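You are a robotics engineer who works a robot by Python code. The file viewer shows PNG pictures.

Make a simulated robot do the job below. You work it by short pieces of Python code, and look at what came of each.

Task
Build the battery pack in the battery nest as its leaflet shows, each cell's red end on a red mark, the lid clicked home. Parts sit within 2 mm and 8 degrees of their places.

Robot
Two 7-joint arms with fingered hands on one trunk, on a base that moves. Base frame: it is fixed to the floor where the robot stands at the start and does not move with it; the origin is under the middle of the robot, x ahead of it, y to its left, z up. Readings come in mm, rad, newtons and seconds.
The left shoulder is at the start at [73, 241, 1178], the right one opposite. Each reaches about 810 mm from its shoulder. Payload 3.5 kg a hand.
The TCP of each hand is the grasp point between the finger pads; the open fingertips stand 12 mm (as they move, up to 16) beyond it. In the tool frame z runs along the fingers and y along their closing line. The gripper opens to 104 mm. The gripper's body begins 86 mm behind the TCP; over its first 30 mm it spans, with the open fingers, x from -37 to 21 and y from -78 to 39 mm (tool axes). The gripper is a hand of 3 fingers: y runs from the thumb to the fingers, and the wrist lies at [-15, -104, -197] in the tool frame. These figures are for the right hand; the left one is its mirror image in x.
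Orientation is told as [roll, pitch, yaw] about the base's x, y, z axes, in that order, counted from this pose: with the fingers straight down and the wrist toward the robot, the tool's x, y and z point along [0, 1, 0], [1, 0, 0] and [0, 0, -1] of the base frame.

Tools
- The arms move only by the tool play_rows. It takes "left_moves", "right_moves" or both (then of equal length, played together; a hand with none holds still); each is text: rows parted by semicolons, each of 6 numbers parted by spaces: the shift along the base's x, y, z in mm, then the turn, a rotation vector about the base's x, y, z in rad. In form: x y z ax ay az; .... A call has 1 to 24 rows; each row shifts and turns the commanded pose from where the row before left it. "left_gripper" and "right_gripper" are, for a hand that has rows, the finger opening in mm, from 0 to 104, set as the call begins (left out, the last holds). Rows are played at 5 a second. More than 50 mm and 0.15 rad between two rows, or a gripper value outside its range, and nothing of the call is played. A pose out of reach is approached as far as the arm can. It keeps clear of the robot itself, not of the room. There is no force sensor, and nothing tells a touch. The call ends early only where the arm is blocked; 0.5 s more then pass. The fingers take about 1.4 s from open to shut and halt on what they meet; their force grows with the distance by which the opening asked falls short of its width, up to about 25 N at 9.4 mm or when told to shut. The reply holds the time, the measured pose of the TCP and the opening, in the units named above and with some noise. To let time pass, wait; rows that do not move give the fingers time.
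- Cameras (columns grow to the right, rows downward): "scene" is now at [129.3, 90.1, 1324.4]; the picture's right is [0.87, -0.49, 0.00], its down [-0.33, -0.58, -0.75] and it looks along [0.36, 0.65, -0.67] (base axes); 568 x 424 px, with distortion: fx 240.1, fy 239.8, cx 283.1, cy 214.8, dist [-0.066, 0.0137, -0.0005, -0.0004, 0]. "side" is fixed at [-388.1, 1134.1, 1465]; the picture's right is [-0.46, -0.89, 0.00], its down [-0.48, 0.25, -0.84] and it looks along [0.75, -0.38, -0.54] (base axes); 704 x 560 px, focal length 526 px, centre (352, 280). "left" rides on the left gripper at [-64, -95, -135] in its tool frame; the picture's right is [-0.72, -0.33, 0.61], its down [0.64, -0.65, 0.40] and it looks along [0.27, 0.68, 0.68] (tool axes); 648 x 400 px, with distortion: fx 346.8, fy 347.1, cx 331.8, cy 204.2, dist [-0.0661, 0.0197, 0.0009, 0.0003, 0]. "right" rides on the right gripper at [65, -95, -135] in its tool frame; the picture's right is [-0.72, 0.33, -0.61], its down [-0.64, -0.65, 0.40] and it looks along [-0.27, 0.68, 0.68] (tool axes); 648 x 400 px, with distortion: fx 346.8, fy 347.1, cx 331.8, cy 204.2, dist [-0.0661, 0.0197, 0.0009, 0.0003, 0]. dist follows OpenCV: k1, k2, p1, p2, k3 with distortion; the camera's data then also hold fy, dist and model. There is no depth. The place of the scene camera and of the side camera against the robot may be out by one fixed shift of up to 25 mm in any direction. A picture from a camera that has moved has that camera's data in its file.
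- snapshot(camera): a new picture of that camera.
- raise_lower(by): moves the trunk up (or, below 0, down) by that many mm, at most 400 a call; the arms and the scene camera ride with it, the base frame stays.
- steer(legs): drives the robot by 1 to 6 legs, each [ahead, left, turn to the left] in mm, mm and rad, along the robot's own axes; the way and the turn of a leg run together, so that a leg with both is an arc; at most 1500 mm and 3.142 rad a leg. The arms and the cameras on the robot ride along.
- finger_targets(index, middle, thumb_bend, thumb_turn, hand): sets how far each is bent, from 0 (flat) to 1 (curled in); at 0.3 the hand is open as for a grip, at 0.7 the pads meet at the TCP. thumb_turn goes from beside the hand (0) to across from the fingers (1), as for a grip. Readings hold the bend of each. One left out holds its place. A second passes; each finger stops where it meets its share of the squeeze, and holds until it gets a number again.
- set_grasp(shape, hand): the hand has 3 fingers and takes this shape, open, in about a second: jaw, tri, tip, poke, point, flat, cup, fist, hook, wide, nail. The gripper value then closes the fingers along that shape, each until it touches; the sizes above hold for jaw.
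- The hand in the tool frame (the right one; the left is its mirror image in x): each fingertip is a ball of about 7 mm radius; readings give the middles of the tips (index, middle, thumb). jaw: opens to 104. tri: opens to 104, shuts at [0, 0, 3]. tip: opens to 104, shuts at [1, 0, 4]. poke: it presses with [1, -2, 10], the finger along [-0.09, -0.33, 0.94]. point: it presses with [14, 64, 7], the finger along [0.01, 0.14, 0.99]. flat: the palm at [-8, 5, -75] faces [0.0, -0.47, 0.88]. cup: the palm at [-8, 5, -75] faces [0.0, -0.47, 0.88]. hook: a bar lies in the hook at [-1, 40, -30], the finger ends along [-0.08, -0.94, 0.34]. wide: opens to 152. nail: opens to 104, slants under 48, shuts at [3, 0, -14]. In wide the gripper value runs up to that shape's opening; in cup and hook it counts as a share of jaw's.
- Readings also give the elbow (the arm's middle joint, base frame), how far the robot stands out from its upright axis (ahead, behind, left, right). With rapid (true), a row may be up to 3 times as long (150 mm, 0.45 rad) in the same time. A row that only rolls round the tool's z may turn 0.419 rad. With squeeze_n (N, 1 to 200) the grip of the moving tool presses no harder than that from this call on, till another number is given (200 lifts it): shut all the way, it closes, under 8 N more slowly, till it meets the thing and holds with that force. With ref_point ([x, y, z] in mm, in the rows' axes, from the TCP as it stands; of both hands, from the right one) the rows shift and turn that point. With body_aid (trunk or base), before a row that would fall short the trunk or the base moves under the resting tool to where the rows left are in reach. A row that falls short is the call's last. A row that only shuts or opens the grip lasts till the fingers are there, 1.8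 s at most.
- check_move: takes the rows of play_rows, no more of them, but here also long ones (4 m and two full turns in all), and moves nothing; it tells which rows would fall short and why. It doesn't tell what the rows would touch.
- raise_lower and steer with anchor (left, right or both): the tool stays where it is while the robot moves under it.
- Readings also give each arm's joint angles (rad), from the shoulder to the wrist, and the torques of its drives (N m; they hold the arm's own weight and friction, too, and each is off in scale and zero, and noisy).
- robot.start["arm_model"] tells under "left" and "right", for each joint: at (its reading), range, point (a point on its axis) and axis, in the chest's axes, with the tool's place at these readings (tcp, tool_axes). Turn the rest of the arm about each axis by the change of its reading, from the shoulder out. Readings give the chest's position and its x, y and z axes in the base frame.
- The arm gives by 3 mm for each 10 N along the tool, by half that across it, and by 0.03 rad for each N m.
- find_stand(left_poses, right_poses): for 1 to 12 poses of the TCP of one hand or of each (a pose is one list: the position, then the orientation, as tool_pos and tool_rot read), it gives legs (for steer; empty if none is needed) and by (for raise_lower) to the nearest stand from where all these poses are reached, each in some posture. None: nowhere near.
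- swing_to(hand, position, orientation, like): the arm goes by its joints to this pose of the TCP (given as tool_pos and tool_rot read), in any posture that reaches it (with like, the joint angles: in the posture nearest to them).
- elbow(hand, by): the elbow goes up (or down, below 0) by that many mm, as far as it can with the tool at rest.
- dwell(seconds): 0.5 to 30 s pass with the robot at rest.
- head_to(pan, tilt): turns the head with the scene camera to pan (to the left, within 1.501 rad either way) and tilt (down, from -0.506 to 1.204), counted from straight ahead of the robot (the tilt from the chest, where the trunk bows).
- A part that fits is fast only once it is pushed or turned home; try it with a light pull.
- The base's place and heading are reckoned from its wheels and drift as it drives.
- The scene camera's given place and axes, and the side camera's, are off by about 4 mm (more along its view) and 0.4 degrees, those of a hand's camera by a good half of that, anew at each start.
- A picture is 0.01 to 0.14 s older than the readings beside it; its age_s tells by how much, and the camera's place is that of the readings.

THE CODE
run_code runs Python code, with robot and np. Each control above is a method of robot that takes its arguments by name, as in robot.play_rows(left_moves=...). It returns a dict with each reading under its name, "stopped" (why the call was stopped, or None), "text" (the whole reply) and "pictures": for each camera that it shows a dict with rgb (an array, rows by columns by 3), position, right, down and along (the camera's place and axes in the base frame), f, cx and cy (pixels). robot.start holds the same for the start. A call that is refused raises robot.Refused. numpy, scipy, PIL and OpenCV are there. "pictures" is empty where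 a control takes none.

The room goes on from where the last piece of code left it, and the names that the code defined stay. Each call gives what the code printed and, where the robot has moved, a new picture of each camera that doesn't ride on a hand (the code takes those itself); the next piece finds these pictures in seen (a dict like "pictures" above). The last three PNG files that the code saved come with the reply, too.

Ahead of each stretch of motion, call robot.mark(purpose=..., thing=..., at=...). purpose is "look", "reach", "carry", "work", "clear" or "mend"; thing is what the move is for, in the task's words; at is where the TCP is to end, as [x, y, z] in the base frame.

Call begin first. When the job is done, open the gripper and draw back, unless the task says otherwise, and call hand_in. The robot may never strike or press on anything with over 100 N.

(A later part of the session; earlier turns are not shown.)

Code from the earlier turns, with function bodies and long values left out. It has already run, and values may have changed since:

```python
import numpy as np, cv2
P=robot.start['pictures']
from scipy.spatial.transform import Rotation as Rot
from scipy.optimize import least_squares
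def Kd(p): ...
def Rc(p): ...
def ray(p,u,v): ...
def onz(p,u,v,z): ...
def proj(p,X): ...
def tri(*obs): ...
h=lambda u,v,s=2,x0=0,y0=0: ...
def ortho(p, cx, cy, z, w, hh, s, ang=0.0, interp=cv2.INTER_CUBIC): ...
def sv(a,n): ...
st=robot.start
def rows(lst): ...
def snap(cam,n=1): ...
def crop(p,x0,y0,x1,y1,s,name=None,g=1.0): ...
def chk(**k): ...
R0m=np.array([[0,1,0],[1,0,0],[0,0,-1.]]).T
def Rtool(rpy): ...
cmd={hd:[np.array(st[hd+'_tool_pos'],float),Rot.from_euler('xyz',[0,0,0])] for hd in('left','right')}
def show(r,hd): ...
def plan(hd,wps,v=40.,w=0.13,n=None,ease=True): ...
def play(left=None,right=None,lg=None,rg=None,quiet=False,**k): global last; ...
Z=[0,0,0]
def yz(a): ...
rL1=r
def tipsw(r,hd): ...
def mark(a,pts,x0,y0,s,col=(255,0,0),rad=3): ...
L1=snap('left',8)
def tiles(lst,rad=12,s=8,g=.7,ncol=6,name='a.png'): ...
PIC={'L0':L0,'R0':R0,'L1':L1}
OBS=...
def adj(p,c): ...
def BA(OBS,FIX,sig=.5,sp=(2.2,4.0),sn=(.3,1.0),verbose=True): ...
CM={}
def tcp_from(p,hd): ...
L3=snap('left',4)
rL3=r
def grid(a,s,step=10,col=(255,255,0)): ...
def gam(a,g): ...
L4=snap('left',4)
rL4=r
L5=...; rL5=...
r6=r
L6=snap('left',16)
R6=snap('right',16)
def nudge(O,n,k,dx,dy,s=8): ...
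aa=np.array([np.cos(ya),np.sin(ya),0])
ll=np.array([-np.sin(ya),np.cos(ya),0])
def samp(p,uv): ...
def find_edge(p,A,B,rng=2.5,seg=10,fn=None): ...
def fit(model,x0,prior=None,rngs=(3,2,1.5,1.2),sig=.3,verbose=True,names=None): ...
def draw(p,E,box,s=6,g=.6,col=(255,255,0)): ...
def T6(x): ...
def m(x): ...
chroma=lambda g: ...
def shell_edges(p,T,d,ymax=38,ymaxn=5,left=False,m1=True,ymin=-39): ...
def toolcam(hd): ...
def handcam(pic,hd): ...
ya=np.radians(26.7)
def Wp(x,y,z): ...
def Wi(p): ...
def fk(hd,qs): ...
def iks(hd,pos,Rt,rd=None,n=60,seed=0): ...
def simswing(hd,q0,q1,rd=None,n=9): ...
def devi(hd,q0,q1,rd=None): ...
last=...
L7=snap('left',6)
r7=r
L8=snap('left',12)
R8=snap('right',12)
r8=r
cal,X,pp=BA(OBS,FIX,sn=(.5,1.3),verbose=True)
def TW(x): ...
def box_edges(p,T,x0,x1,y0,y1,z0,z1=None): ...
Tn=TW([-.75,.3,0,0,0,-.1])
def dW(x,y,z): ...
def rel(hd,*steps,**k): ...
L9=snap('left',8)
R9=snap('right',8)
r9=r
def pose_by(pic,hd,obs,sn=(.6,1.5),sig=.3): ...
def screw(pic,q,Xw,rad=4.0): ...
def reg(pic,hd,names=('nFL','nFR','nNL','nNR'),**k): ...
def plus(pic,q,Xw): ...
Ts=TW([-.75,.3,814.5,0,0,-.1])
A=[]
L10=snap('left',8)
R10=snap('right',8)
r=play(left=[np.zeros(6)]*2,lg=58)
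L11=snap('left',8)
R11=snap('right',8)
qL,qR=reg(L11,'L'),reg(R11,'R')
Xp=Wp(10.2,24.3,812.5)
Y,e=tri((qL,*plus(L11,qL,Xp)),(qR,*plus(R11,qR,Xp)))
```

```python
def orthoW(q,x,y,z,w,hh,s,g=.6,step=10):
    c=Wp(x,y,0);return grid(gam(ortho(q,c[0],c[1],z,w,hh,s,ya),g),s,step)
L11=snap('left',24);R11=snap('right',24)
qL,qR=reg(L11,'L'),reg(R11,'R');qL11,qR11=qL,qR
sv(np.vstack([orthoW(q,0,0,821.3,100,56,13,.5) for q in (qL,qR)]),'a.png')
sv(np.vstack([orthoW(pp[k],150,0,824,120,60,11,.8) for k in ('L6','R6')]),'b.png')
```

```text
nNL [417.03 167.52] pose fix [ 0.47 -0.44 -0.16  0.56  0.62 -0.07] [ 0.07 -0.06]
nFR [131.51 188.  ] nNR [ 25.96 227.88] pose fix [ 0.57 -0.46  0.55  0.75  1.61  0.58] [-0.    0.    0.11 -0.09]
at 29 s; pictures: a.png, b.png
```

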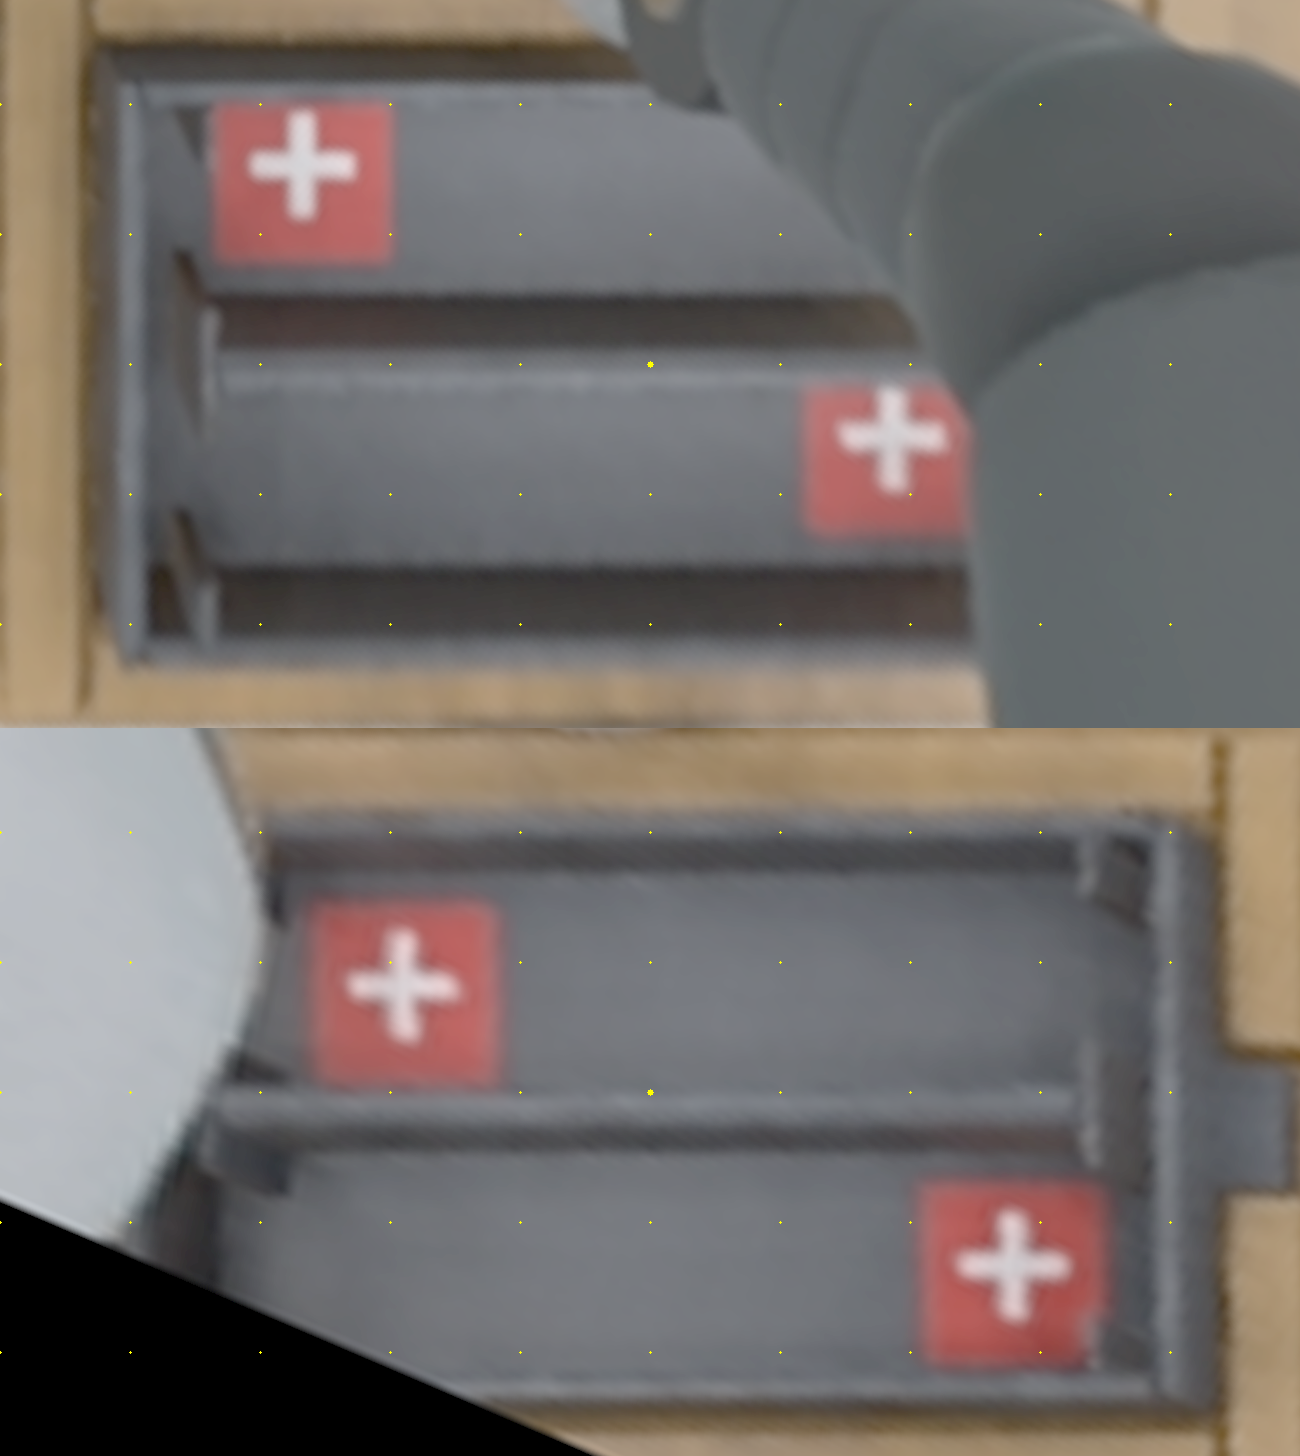

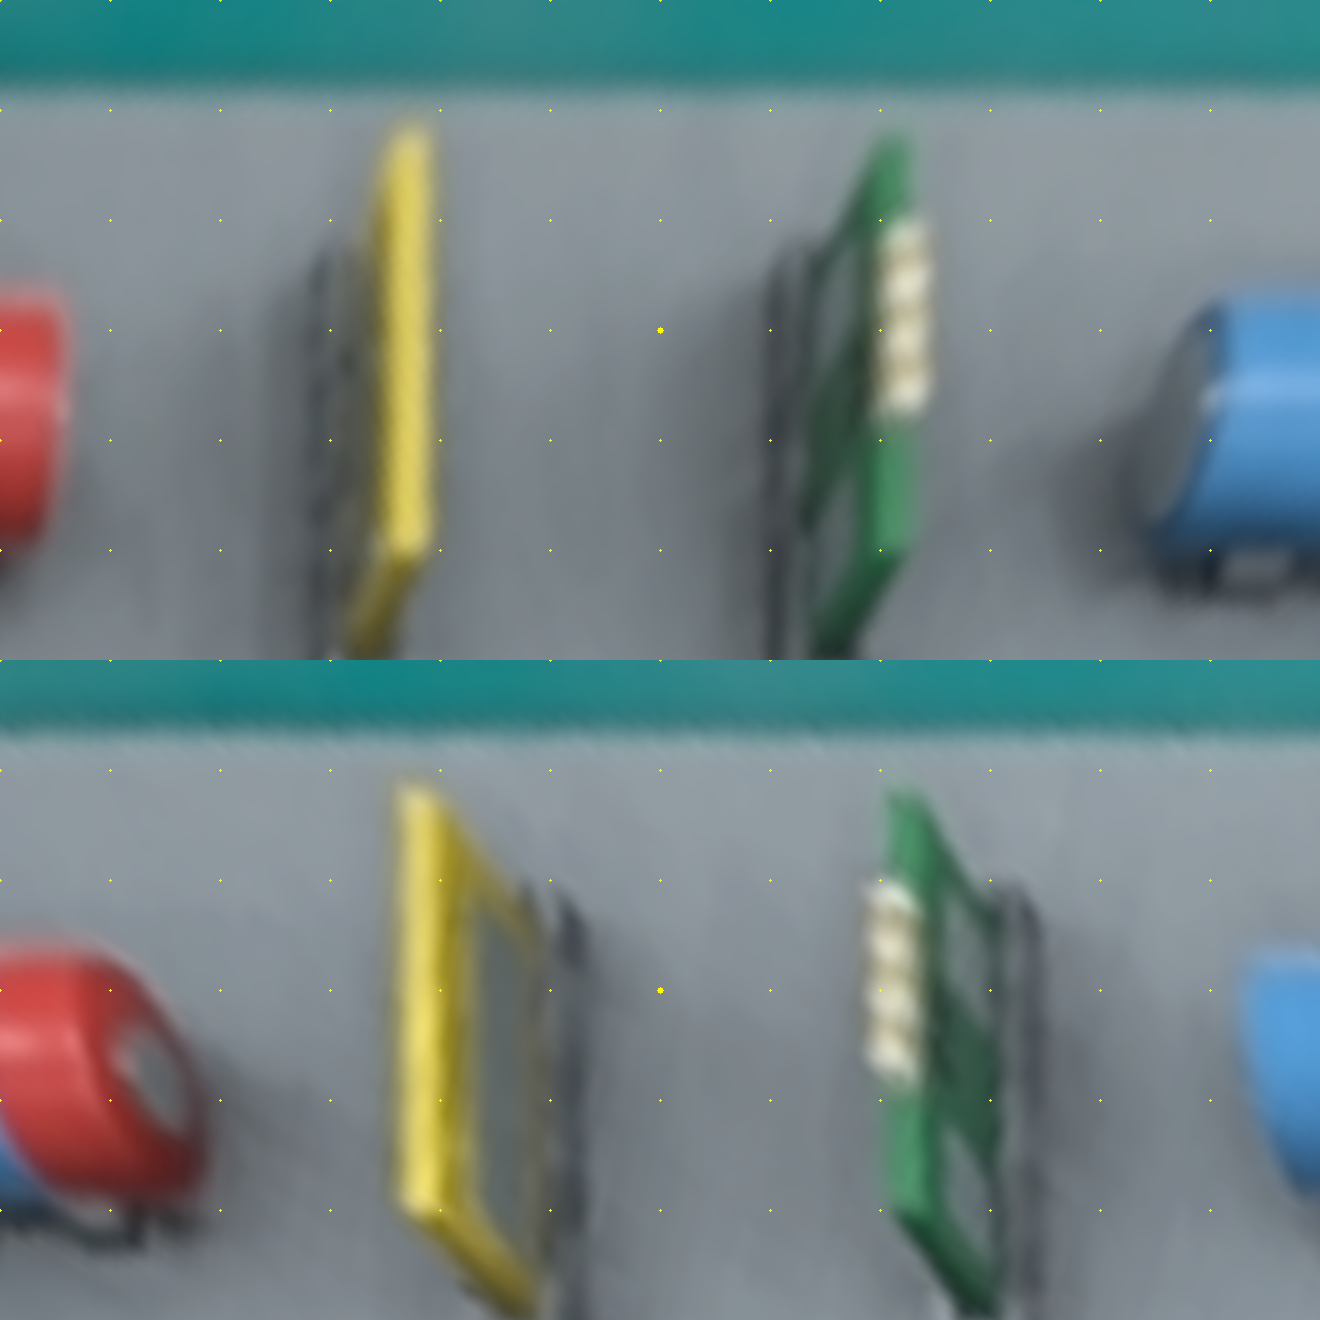

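```python
def Rw(yaw,pitch=0,roll=0): return Rot.from_euler('xyz',[np.radians(roll),np.radians(pitch),np.radians(yaw)+ya])
def go(hd,*wps,**k):
    Rp=cmd[hd][1];w=[]
    for pos,ori in wps:
        Rn=Rp if ori is None else Rw(*np.atleast_1d(ori))
        w.append((Wp(*pos),(Rn*Rp.inv()).as_rotvec()));Rp=Rn
    return plan(hd,w,**k)
def both(l,r_,**k):
    n=max(len(go('left',*l,**k)),len(go('right',*r_,**k)))
    return go('left',*l,n=n,**k),go('right',*r_,n=n,**k)
for nm,a,b in (('Gfar',(298,108),(1245-680,398)),('Gnear',(520,168),(1030-680,447)),('Yfar',(100,380),(1075-680,135)),('Ynear',(312,465),(845-680,177)),('con0',(345,108),(1195-680,397)),('con1',(438,133),(1102-680,415))):
    Y,e=tri((pp['L6'],*h(*a,8,385,105)),(pp['R6'],*h(*b,8,155,65)));print(nm,Wi(Y),e)
lr,rr=both([((0,5,865),-172),((0,135,885),-60)],[((90,-130,930),55),((149,-21.7,858),(90,-3))],w=.14)
print(len(lr),chk(left_moves=rows(lr),right_moves=rows(rr)))
rr2=rr+[np.r_[dW(0,0,-33),Z],np.r_[dW(0,0,40),Z],np.r_[dW(-150,-15,0),Z],np.r_[dW(0,0,-35),Z]]
print(chk(right_moves=rows(rr2[:24])),len(rr2))
```

```text
Gfar [167.72 -21.93 822.17] [0.3, 0.3]
Gnear [130.49 -21.91 823.87] [0.5, 0.5]
Yfar [167.48  22.37 823.9 ] [0.0, 0.0]
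Ynear [130.47  21.86 823.82] [0.1, 0.1]
con0 [157.01 -21.89 826.17] [0.1, 0.1]
con1 [141.   -21.66 827.25] [0.2, 0.2]
17 every row is in reach
right hand would fall short: row 20 (row 20: the arm would meet the other arm; short by 109.0 mm and 0.0 rad; another posture of the arm reaches the last pose) 21
at 29 s; pictures: scene, side
```

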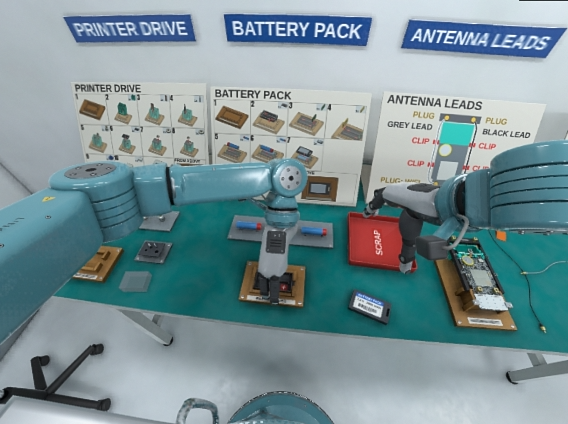

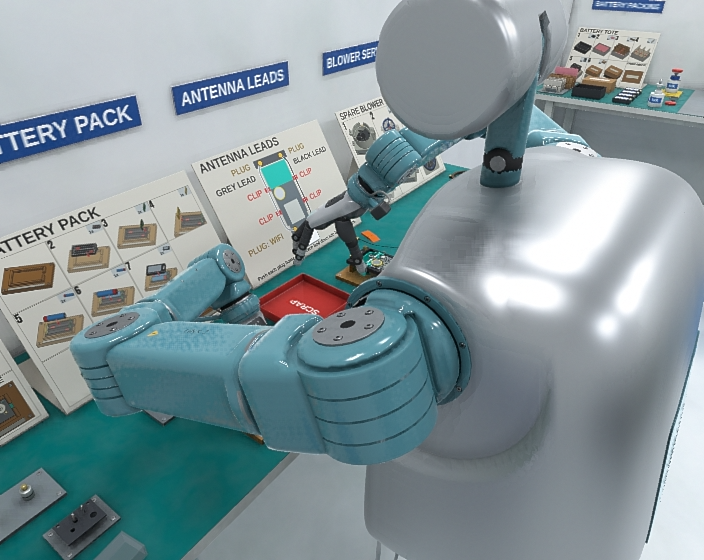

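```python
robot.mark(purpose='reach',thing='green board',at=Wp(149,-21.9,824).tolist())
r=play(left=lr,right=rr,rg=16);print(r['left_joint angles'],r['right_joint angles'])
L12=snap('left',8);R12=snap('right',8);r12=r
crop(L12,0,0,648,400,2,'a.png');crop(R12,0,0,648,400,2,'b.png');
```

```text
left t 33.1 stop None pos [171.4, 1073.2, 885.6] rot [-0.001, -0.001, -0.58] gap 58.6 tips [[-6.8, 36.0, 4.6], [10.8, 36.2, 4.0], [0.3, -36.7, 2.8]] | cmd [ 171.44 1072.5   885.  ] [0.0, 0.0, -0.581]
right t 33.1 stop None pos [373.4, 1000.1, 858.7] rot [0.011, -0.05, 2.039] gap 16.8 tips [[5.9, 15.4, 3.8], [-11.3, 15.8, 3.3], [-0.3, -15.7, 3.3]] | cmd [374.96 999.46 858.  ] [0.0, -0.052, 2.037]
[1.279, 1.204, -1.443, 2.257, 1.264, -0.805, 0.01] [1.466, 0.227, -1.585, 1.103, 1.925, -0.899, -0.902]
at 33 s; pictures: scene, side, a.png, b.png
```

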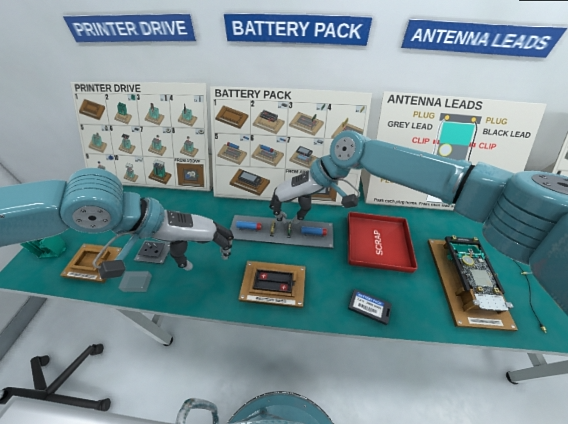

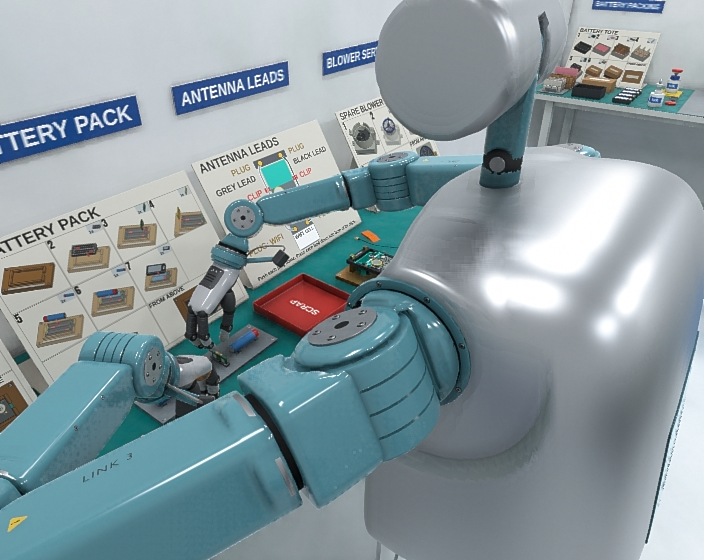

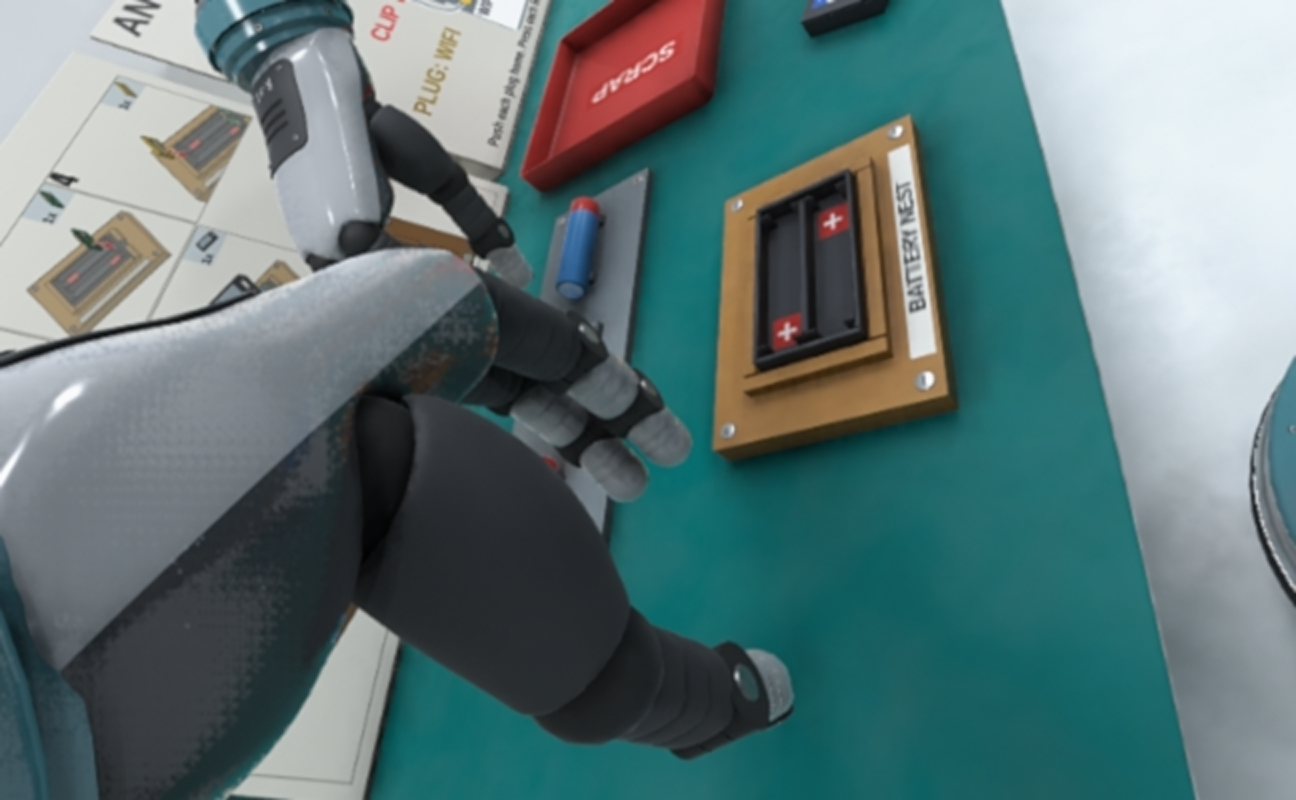

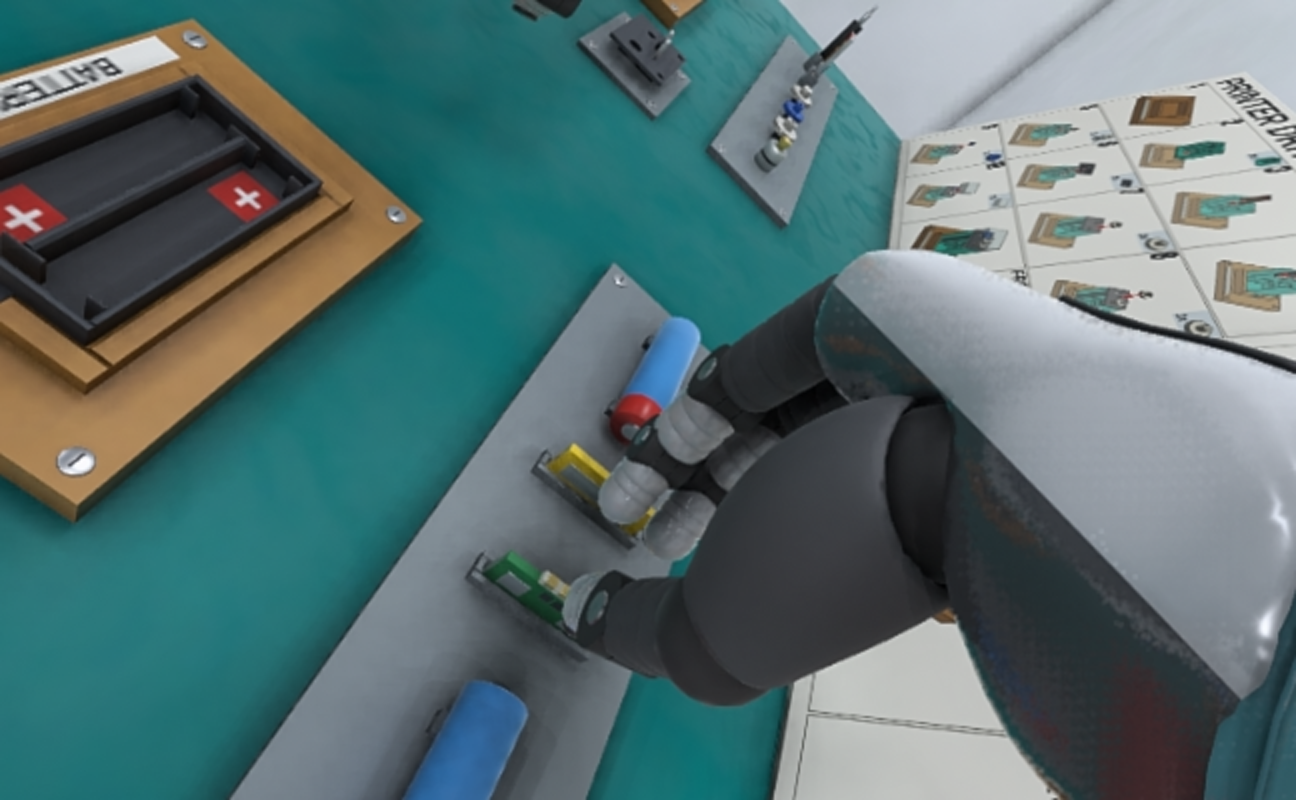

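```python
PIC.update(L11=L11,R11=R11,L12=L12,R12=R12)
X['q2']=Wp(10.3,24.1,812.9);X['q1']=Wp(-11.7,-23.9,812.9);OBS['q1']={};OBS['q2']={}
for k in('L11','R11','L12','R12'):
    q=adj(PIC[k],cal[k[0]])
    for n in('nFL','nFR','nNL','nNR'):
        if (k,n) in(('L11','nFR'),('L11','nNR'),('R11','nFL'),('R11','nNL')): continue
        uv=screw(PIC[k],q,X[n])
        if uv is not None: OBS[n][k]=uv
    for n in('q1','q2'):
        try: OBS[n][k]=plus(PIC[k],q,X[n])
        except Exception as e: print(k,n,'none')
OBS['q1']['R12']=h(22,218);OBS['nFL']['L11']=h(1016,665,4,260,120);OBS['nFL']['L11']=proj(qL11,X['nFL'])[0]
OBS['tNR']['L12']=h(641,180)
q=adj(R12,cal['R'])
tiles([(PIC[k],*uv,n+' '+k) for n in('nNL','nNR','nFL','nFR','q1','q2','tNR') for k,uv in OBS[n].items() if k in('L11','L12','R11','R12')],ncol=7,rad=12)
a=crop(R12,220,190,380,350,7,g=.7);a=mark(a,proj(q,tipsw(r12,'right')),220,190,7,(255,255,0))
Tg=TW([149,-21.9,0,0,0,0])
a=mark(a,proj(q,[Tg(-19.5,0,823.6),Tg(-19.5,0,804)]),220,190,7,(255,0,0));sv(a,'b.png')
```

```text
at 33 s; pictures: a.png, b.png
```

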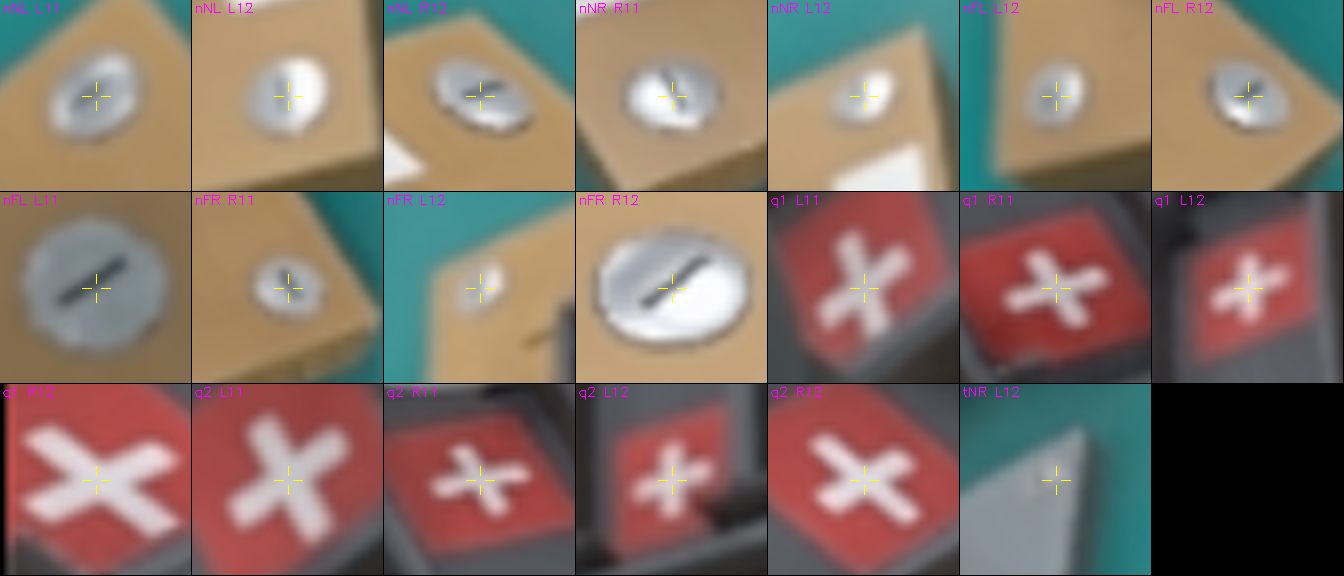

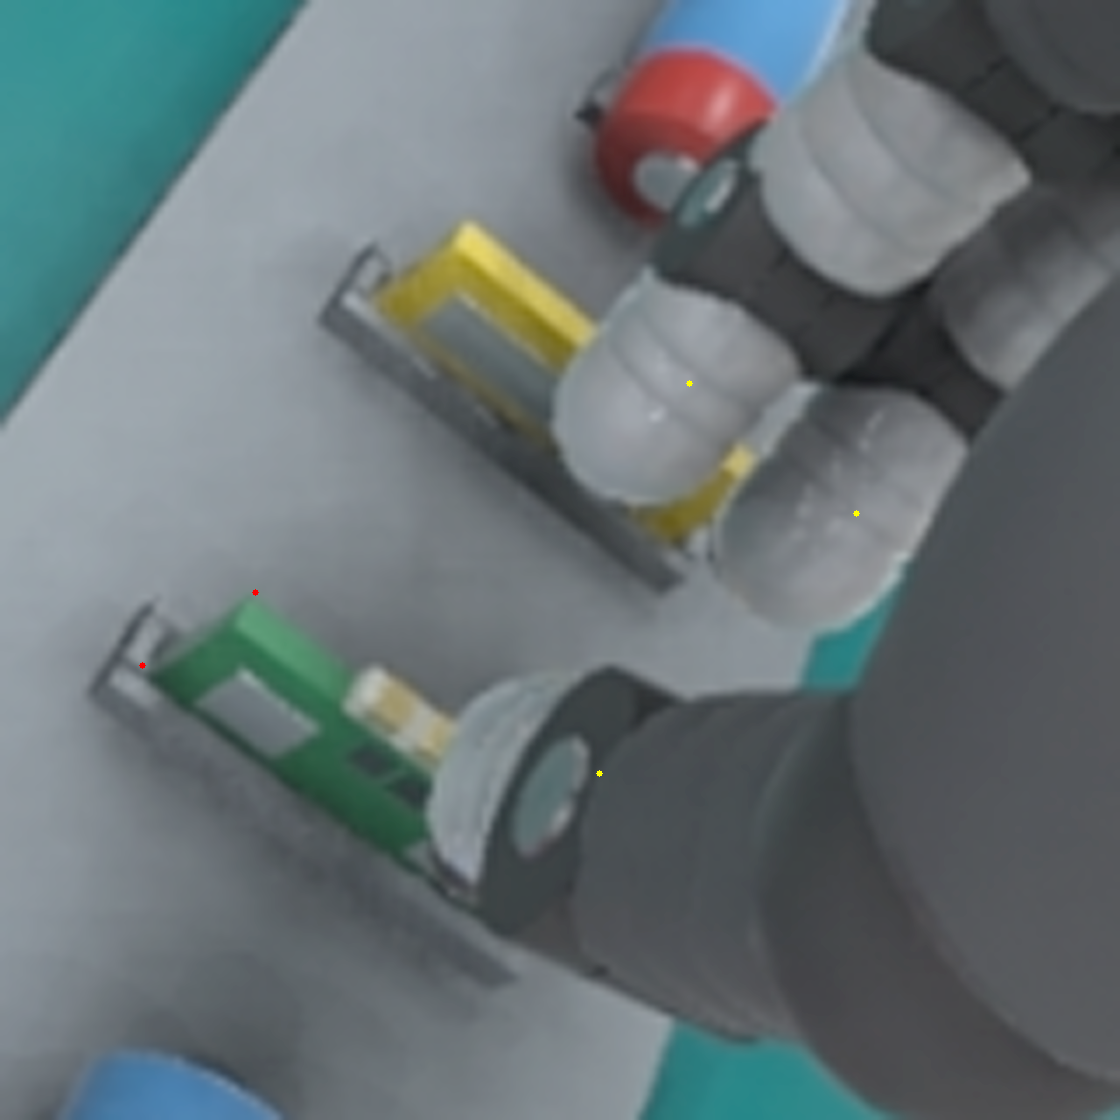

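```python
Mx=np.diag([-1.,1,1])
sam=[]
for rr_,p,hd in((st,P['left'],'left'),(st,P['right'],'right'),(r6,L6,'left'),(rL5,L5,'left'),(rL4,L4,'left'),(rL3,L3,'left'),(rL1,L1,'left'),(r6,R6,'right'),(r8,R8,'right'),(r9,R9,'right'),(r9,L9,'left'),(r8,L8,'left'),(r7,L7,'left'),(r12,L12,'left'),(r12,R12,'right')):
    Rt=Rtool(rr_[hd+'_tool_rot']);t=Rt.T@(p['position']-np.array(rr_[hd+'_tool_pos']));Rr=Rt.T@Rc(p)
    if hd=='left': t=Mx@t;Rr=Mx@Rr@Mx
    sam.append((t,Rr));print(hd,t,Rot.from_matrix(Rr@CM['right'][1].T).as_rotvec()*1000)
t=np.median([s[0] for s in sam],0);Rr=Rot.from_matrix([s[1] for s in sam[:-1]]).mean().as_matrix();print(t,Rr.T.round(4).tolist())
CM['right']=(t,Rr);CM['left']=(Mx@t,Mx@Rr@Mx)
t_,Rt=tcp_from(R12,'right');print(Wi(t_),Wi(r12['right_tool_pos']),Rot.from_matrix(Rt@R0m.T).as_euler('xyz')*1000)
tc=toolcam('right')
for c in (np.zeros(6),cal['R']):
    print((proj(adj(tc,c),r12['right_fingertips'])-[220,190]+.5)*7-.5)
```

```text
left [  64.17  -95.8  -136.27] [-0.27 -3.72  2.11]
right [  65.    -95.33 -135.1 ] [0. 0. 0.]
left [  65.4   -94.84 -135.22] [1.08 0.86 2.64]
left [  65.2   -95.34 -135.65] [-0.43 -1.53  0.41]
left [  64.8   -93.37 -135.37] [-0.38 -1.5   1.33]
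left [  64.25  -95.11 -135.25] [-1.95 -2.28  3.28]
left [  64.05  -95.14 -136.39] [-1.09 -2.42  2.54]
right [  64.64  -93.96 -134.65] [-2.14  0.25  1.98]
right [  64.57  -93.89 -134.65] [-2.15  0.03  1.95]
right [  64.64  -93.96 -134.55] [-2.55  0.05  2.1 ]
left [  64.79  -94.49 -134.51] [-1.07 -1.22  2.11]
left [  64.99  -95.5  -136.14] [ 0.33 -2.89  1.02]
left [  64.6   -94.56 -135.04] [ 0.13 -2.24  2.13]
left [  64.86  -95.18 -136.73] [-0.11 -0.6   1.62]
right [  65.74  -94.86 -132.59] [-2.08 -1.8   2.85]
[  64.79  -94.86 -135.22] [[-0.719, 0.3268, -0.6134], [-0.6413, -0.6522, 0.4042], [-0.2679, 0.684, 0.6785]]
[147.08 -20.2  856.25] [147.89 -20.43 858.7 ] [  10.48  -51.32 2037.93]
[[695.42 390.94]
 [860.93 518.69]
 [606.25 775.84]]
[[663.44 386.1 ]
 [830.   514.95]
 [570.54 772.76]]
at 33 s; pictures: none, as the robot has not moved
```

```python
nudge(OBS,'q1','R12',3,0);nudge(OBS,'nFL','L11',-2,-3);nudge(OBS,'tNR','L12',-8,-4)
cal,X,pp=BA(OBS,[],sn=(.4,1.0),verbose=False);print(cal)
for n in('nFL','nFR','nNL','nNR','q1','q2','tNR','tFR'): print(n,Wi(X[n]))
print('plus',X['plus1'],X['plus2'])
for k in PIC: samp(PIC[k],np.zeros((1,2)));pp[k]['_f']=PIC[k]['_f']
def tipsc(p,hd,tips):
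    t,Rt=tcp_from(p,hd);return t+np.array(tips)@Rt.T
def circ(a,q,Xc,rad,box,s,col=(255,255,0)):
    d=Xc-q['position'];D=np.linalg.norm(d);d/=D;e1=np.cross(d,[0,0,1.]);e1/=np.linalg.norm(e1);e2=np.cross(d,e1)
    t=np.linspace(0,2*np.pi,40);uv=(proj(q,Xc+rad*(np.outer(np.cos(t),e1)+np.outer(np.sin(t),e2)))-box[:2]+.5)*s-.5
    cv2.polylines(a,[np.round(uv*16).astype(np.int32)],False,col,1,cv2.LINE_AA,4)
tp=tipsc(L11,'left',[[-6.3,36.2,4.1],[10.9,36.3,4.1],[0.3,-36.7,3.0]]);A=[]
for k,bx_ in(('L11',(280,185,360,265)),('L11',(335,305,415,385)),('R11',(55,80,135,160))):
    a=np.ascontiguousarray(crop(PIC[k],*bx_,6,g=.7))
    for t in tp: circ(a,pp[k],t,7,np.array(bx_),6)
    A.append(a)
tp=tipsc(R12,'right',[[6.1,15.6,3.8],[-11,15.6,3.8],[-0.3,-15.7,3.1]]);B=[]
for k,bx_ in(('R12',(285,210,365,290)),('R12',(265,265,345,345)),('L12',(210,90,290,170))):
    a=np.ascontiguousarray(crop(PIC[k],*bx_,6,g=.7))
    for t in tp: circ(a,pp[k],t,7,np.array(bx_),6)
    B.append(a)
sv(np.vstack([np.hstack(A),np.hstack(B)]),'a.png')
```

```text
{'L': array([ 1.07,  0.07,  0.82,  3.57, -3.91, -0.12]), 'R': array([ 3.23, -0.03,  0.96, -1.09,  3.33, -2.91])}
nFL [ 39.55  61.31 811.54]
nFR [ 39.57 -61.33 811.57]
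nNL [-40.92  61.33 811.35]
nNR [-40.95 -61.59 811.58]
q1 [-10.91 -24.22 813.21]
q2 [ 11.15  23.91 813.23]
tNR [ 116.24 -128.76  805.17]
tFR [ 183.63 -128.5   804.33]
plus [549.4  343.08 801.97] [535.4  292.05 802.09]
at 33 s; pictures: a.png
```

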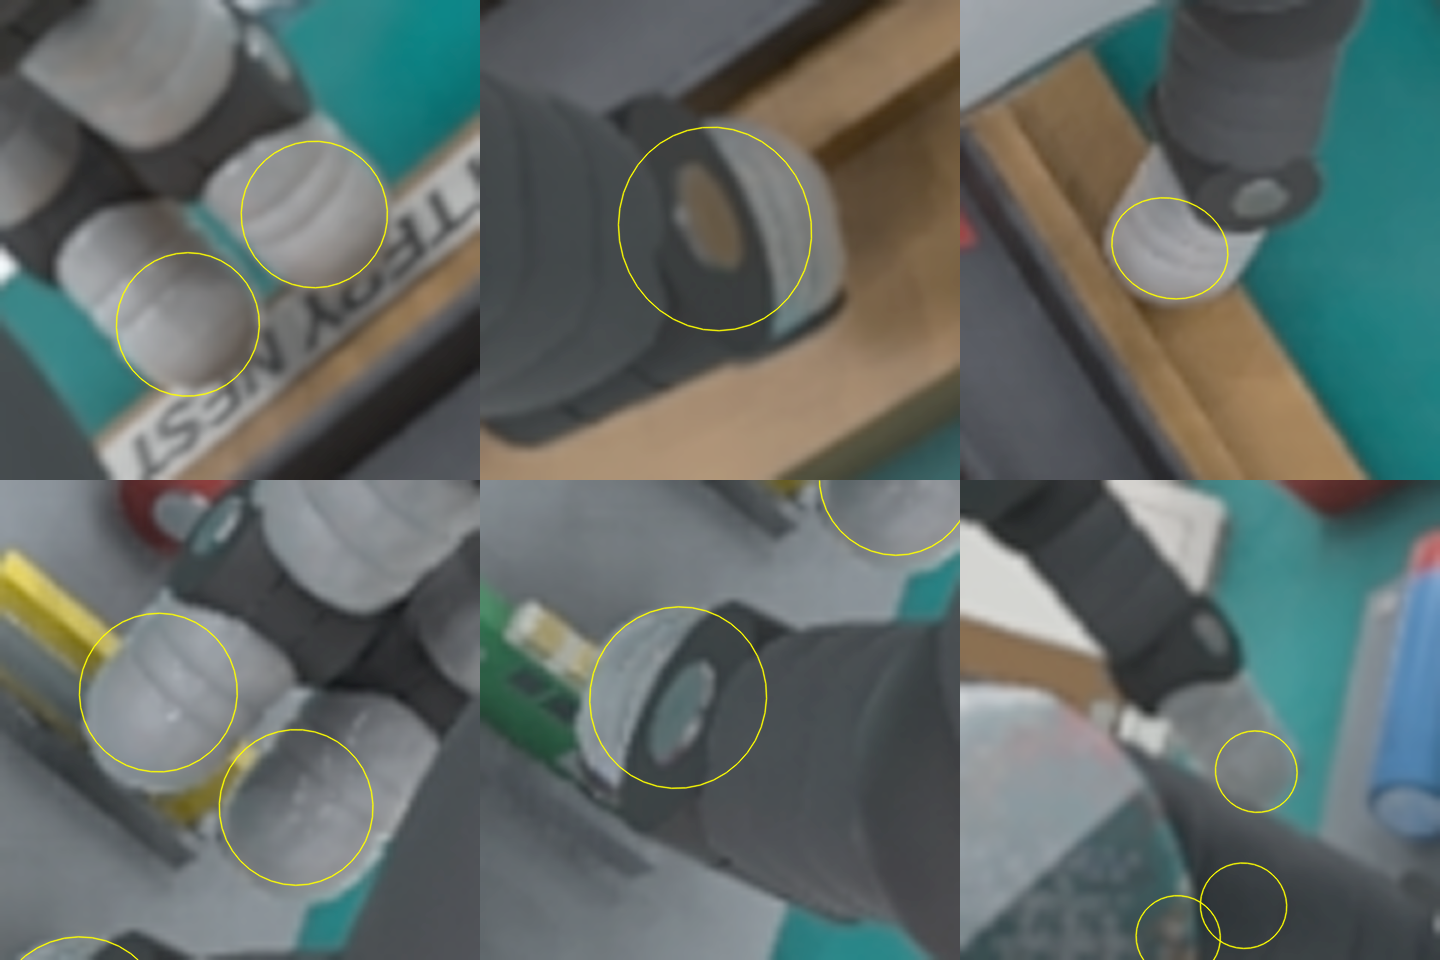

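```python
def plate_view(q,T,hl,ht,hh,s=9,g=.7,pad=8):
    E=box_edges(q,T,-hl,hl,-ht,ht,-hh,0)
    uv=proj(q,[e[1] for e in E]);c=(uv.min(0)+uv.max(0))/2;r_=int(240/s*1.0)
    x0,y0=int(c[0])-r_,int(c[1])-r_
    return draw(q,E,(x0,y0,x0+2*r_,y0+2*r_),s,g=g,col=(255,0,255))
A=[]
for T in (TW([149.3,-22.2,823.8,0,0,0]),TW([149.3,22,823.8,0,0,0])):
    A.append(np.hstack([plate_view(pp[k],T,19,1.5,19,s=s_) for k,s_ in(('R12',6),('L6',10),('R6',10))]))
sv(np.vstack(A),'a.png')
```

```text
at 33 s; pictures: a.png
```

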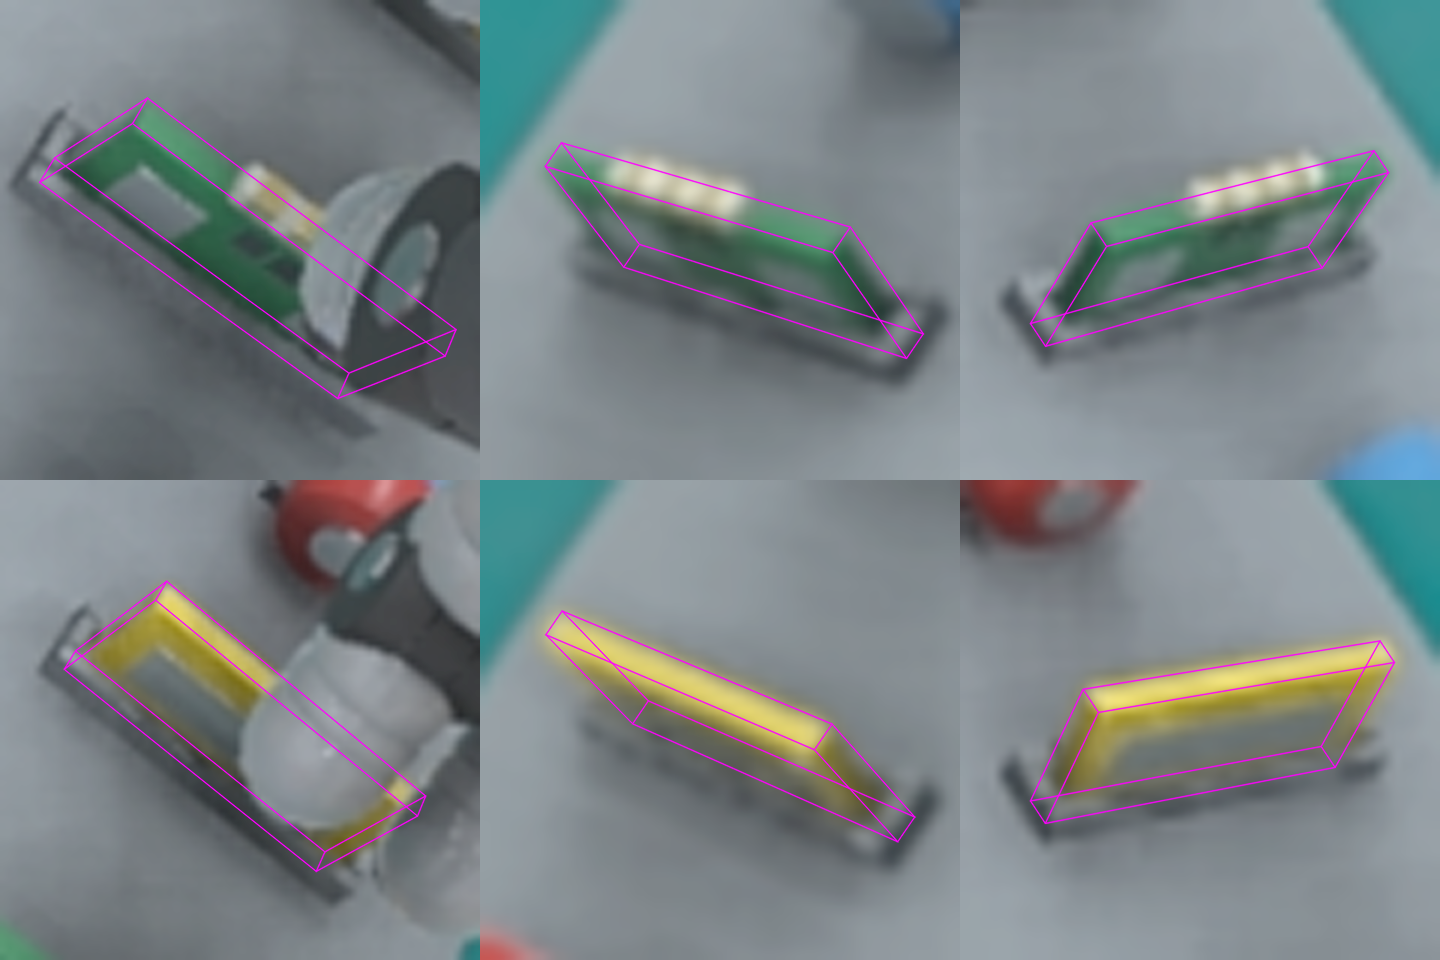

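```python
def where(hd,n=4):
    p=snap(hd,n);t,Rt=tcp_from(p,hd)
    e=(Rot.from_matrix(Rt@R0m.T)*Rot.from_rotvec([0,0,0])).as_matrix();e=Rot.from_matrix(Rot.from_rotvec([0,0,-ya]).as_matrix()@e).as_euler('xyz',degrees=True)
    print(hd,'at',Wi(t),'rpy',e,'cmd',Wi(cmd[hd][0]),'read',Wi(last[hd+'_tool_pos']));return p
r=play(right=go('right',((150,-22.3,824.6),None),v=9))
R13=where('right',8);q=reg(R13,'R')
Tg=TW([149.3,-22.2,823.8,0,0,0])
a=draw(q,box_edges(q,Tg,-19,19,-1.5,1.5,-19,0),(250,210,390,350),7,g=.7,col=(255,0,255));sv(a,'a.png')
```

```text
right t 34.7 stop None pos [374.3, 999.3, 823.5] rot [0.009, -0.05, 2.037] gap 16.8 tips [[5.9, 15.4, 3.8], [-11.3, 15.8, 3.3], [-0.3, -15.7, 3.3]] | cmd [376.13 999.38 824.6 ] [0.0, -0.052, 2.037]
right at [150.74 -22.23 824.24] rpy [ 0.46 -2.85 89.93] cmd [150.  -22.3 824.6] read [148.34 -21.55 823.5 ]
nFL [216.78  69.85] nFR [ 40.36 190.16] pose fix [-1.16 -1.23  0.78 -0.21 -1.56  0.21] [-0.33  0.31  0.09 -0.3 ]
at 35 s; pictures: scene, side, a.png
```

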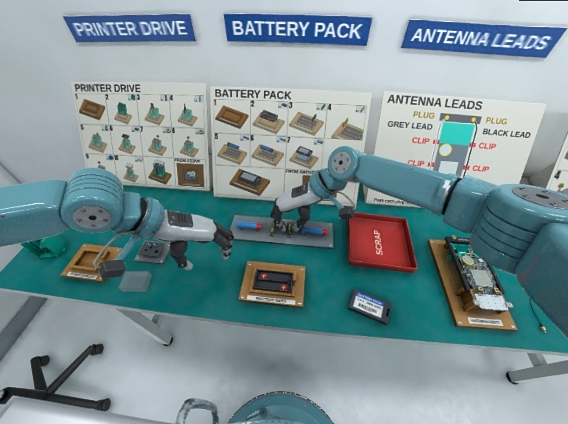

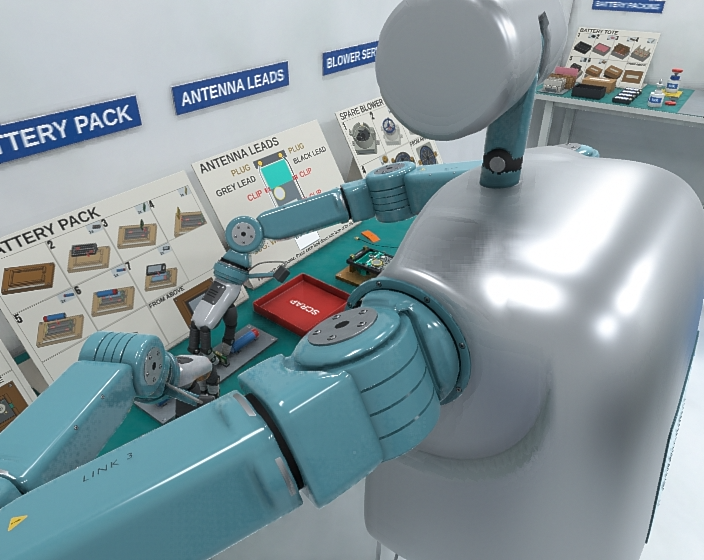

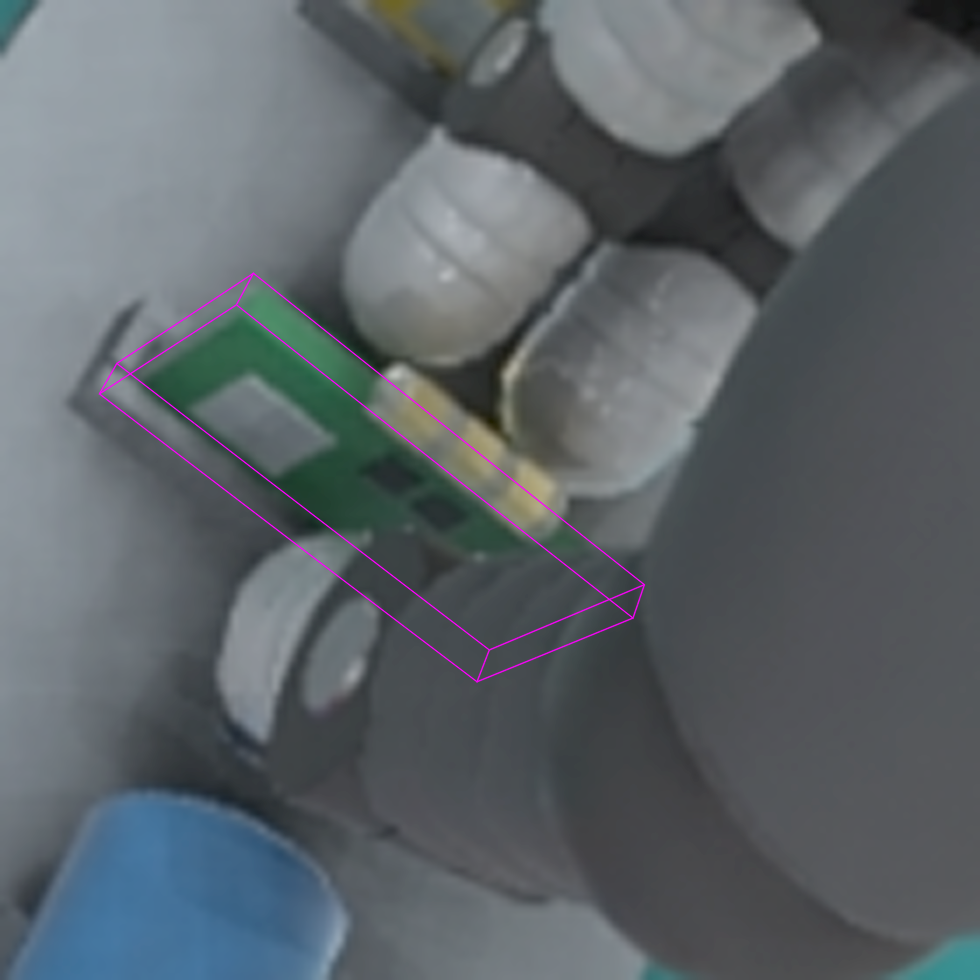

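```python
import time
R13=where('right',8);q=reg(R13,'R');q0_=adj(R13,cal['R'])
print(proj(q0_,[X['nFL'],X['nFR'],X['q2']]),plus(R13,q0_,X['q2']))
a=draw(q0_,box_edges(q0_,Tg,-19,19,-1.5,1.5,-19,0),(250,210,390,350),5,g=.7,col=(255,0,255))
sv(np.hstack([a,cv2.resize(R13['rgb'],None,fx=1.75,fy=1.75)[:,:700]]),'a.png')
```

```text
right at [150.74 -22.23 824.24] rpy [ 0.46 -2.85 89.93] cmd [150.  -22.3 824.6] read [148.34 -21.55 823.5 ]
nFL [216.8   69.85] nFR [ 40.35 190.16] pose fix [-1.17 -1.23  0.79 -0.21 -1.57  0.2 ] [-0.33  0.31  0.1  -0.3 ]
[[214.5   68.71]
 [ 38.38 186.63]
 [134.74  52.81]] [136.98  54.15]
at 35 s; pictures: a.png
```

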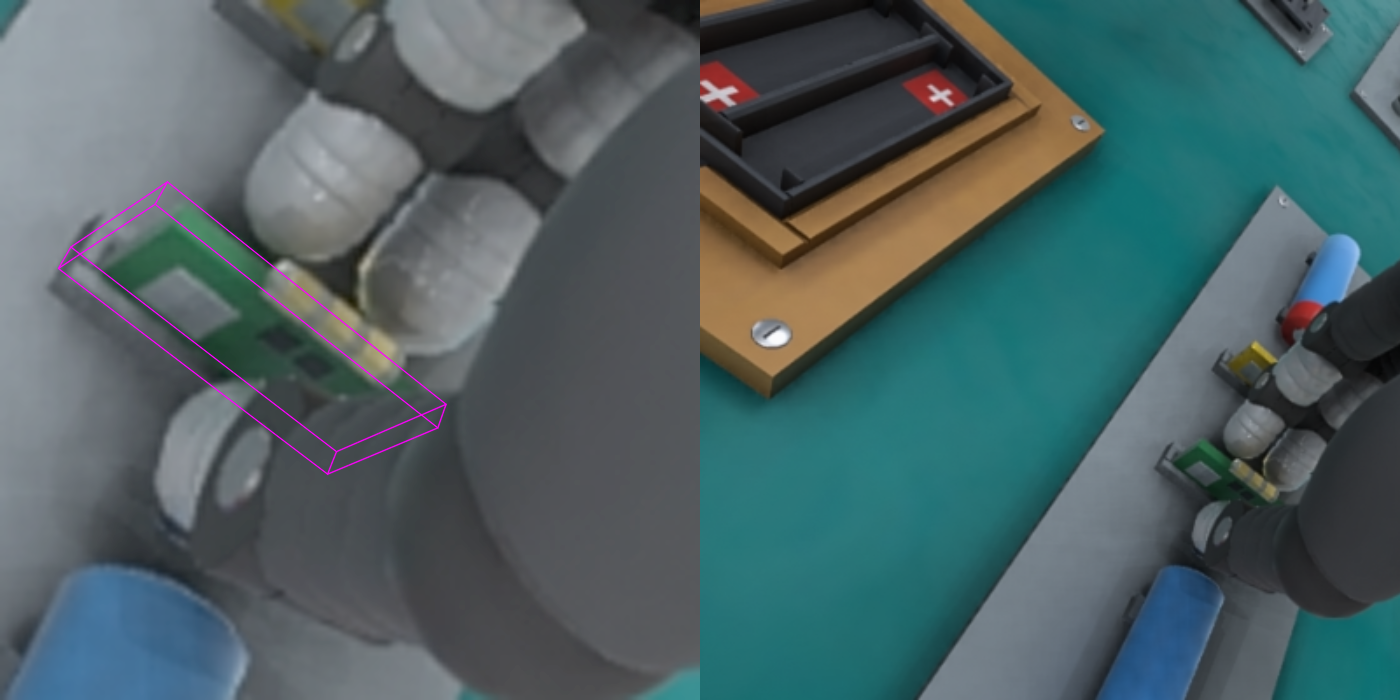

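```python
print(R13['age_s'])
r=play(right=[np.zeros(6)]*2,rg=0,squeeze_n=10)
R14=where('right',8);q=reg(R14,'R');q0_=adj(R14,cal['R']);r14=r
print(proj(q0_,[X['nFL'],X['nFR'],X['q2']]),plus(R14,q0_,X['q2']),r['chest position'])
a=draw(q,box_edges(q,Tg,-19,19,-1.5,1.5,-19,0),(250,210,390,350),7,g=.7,col=(255,0,255));sv(a,'a.png')
```

```text
0.027
right t 36.2 stop None pos [374.3, 999.4, 823.6] rot [0.009, -0.05, 2.037] gap 1.5 tips [[6.4, 5.3, 3.5], [-11.7, 5.9, 3.9], [0.0, -8.8, 2.4]] | cmd [376.13 999.38 824.6 ] [0.0, -0.052, 2.037]
right at [150.78 -22.11 824.26] rpy [ 0.45 -2.85 89.94] cmd [150.  -22.3 824.6] read [148.38 -21.46 823.6 ]
nFL [216.77  69.8 ] nFR [ 40.04 190.16] pose fix [-1.21 -1.23  0.84 -0.26 -1.62  0.17] [-0.35  0.32  0.1  -0.31]
[[214.4   68.73]
 [ 38.04 186.64]
 [134.59  52.79]] [136.89  54.07] [-48.0, 752.0, 1181.8]
at 36 s; pictures: scene, side, a.png
```

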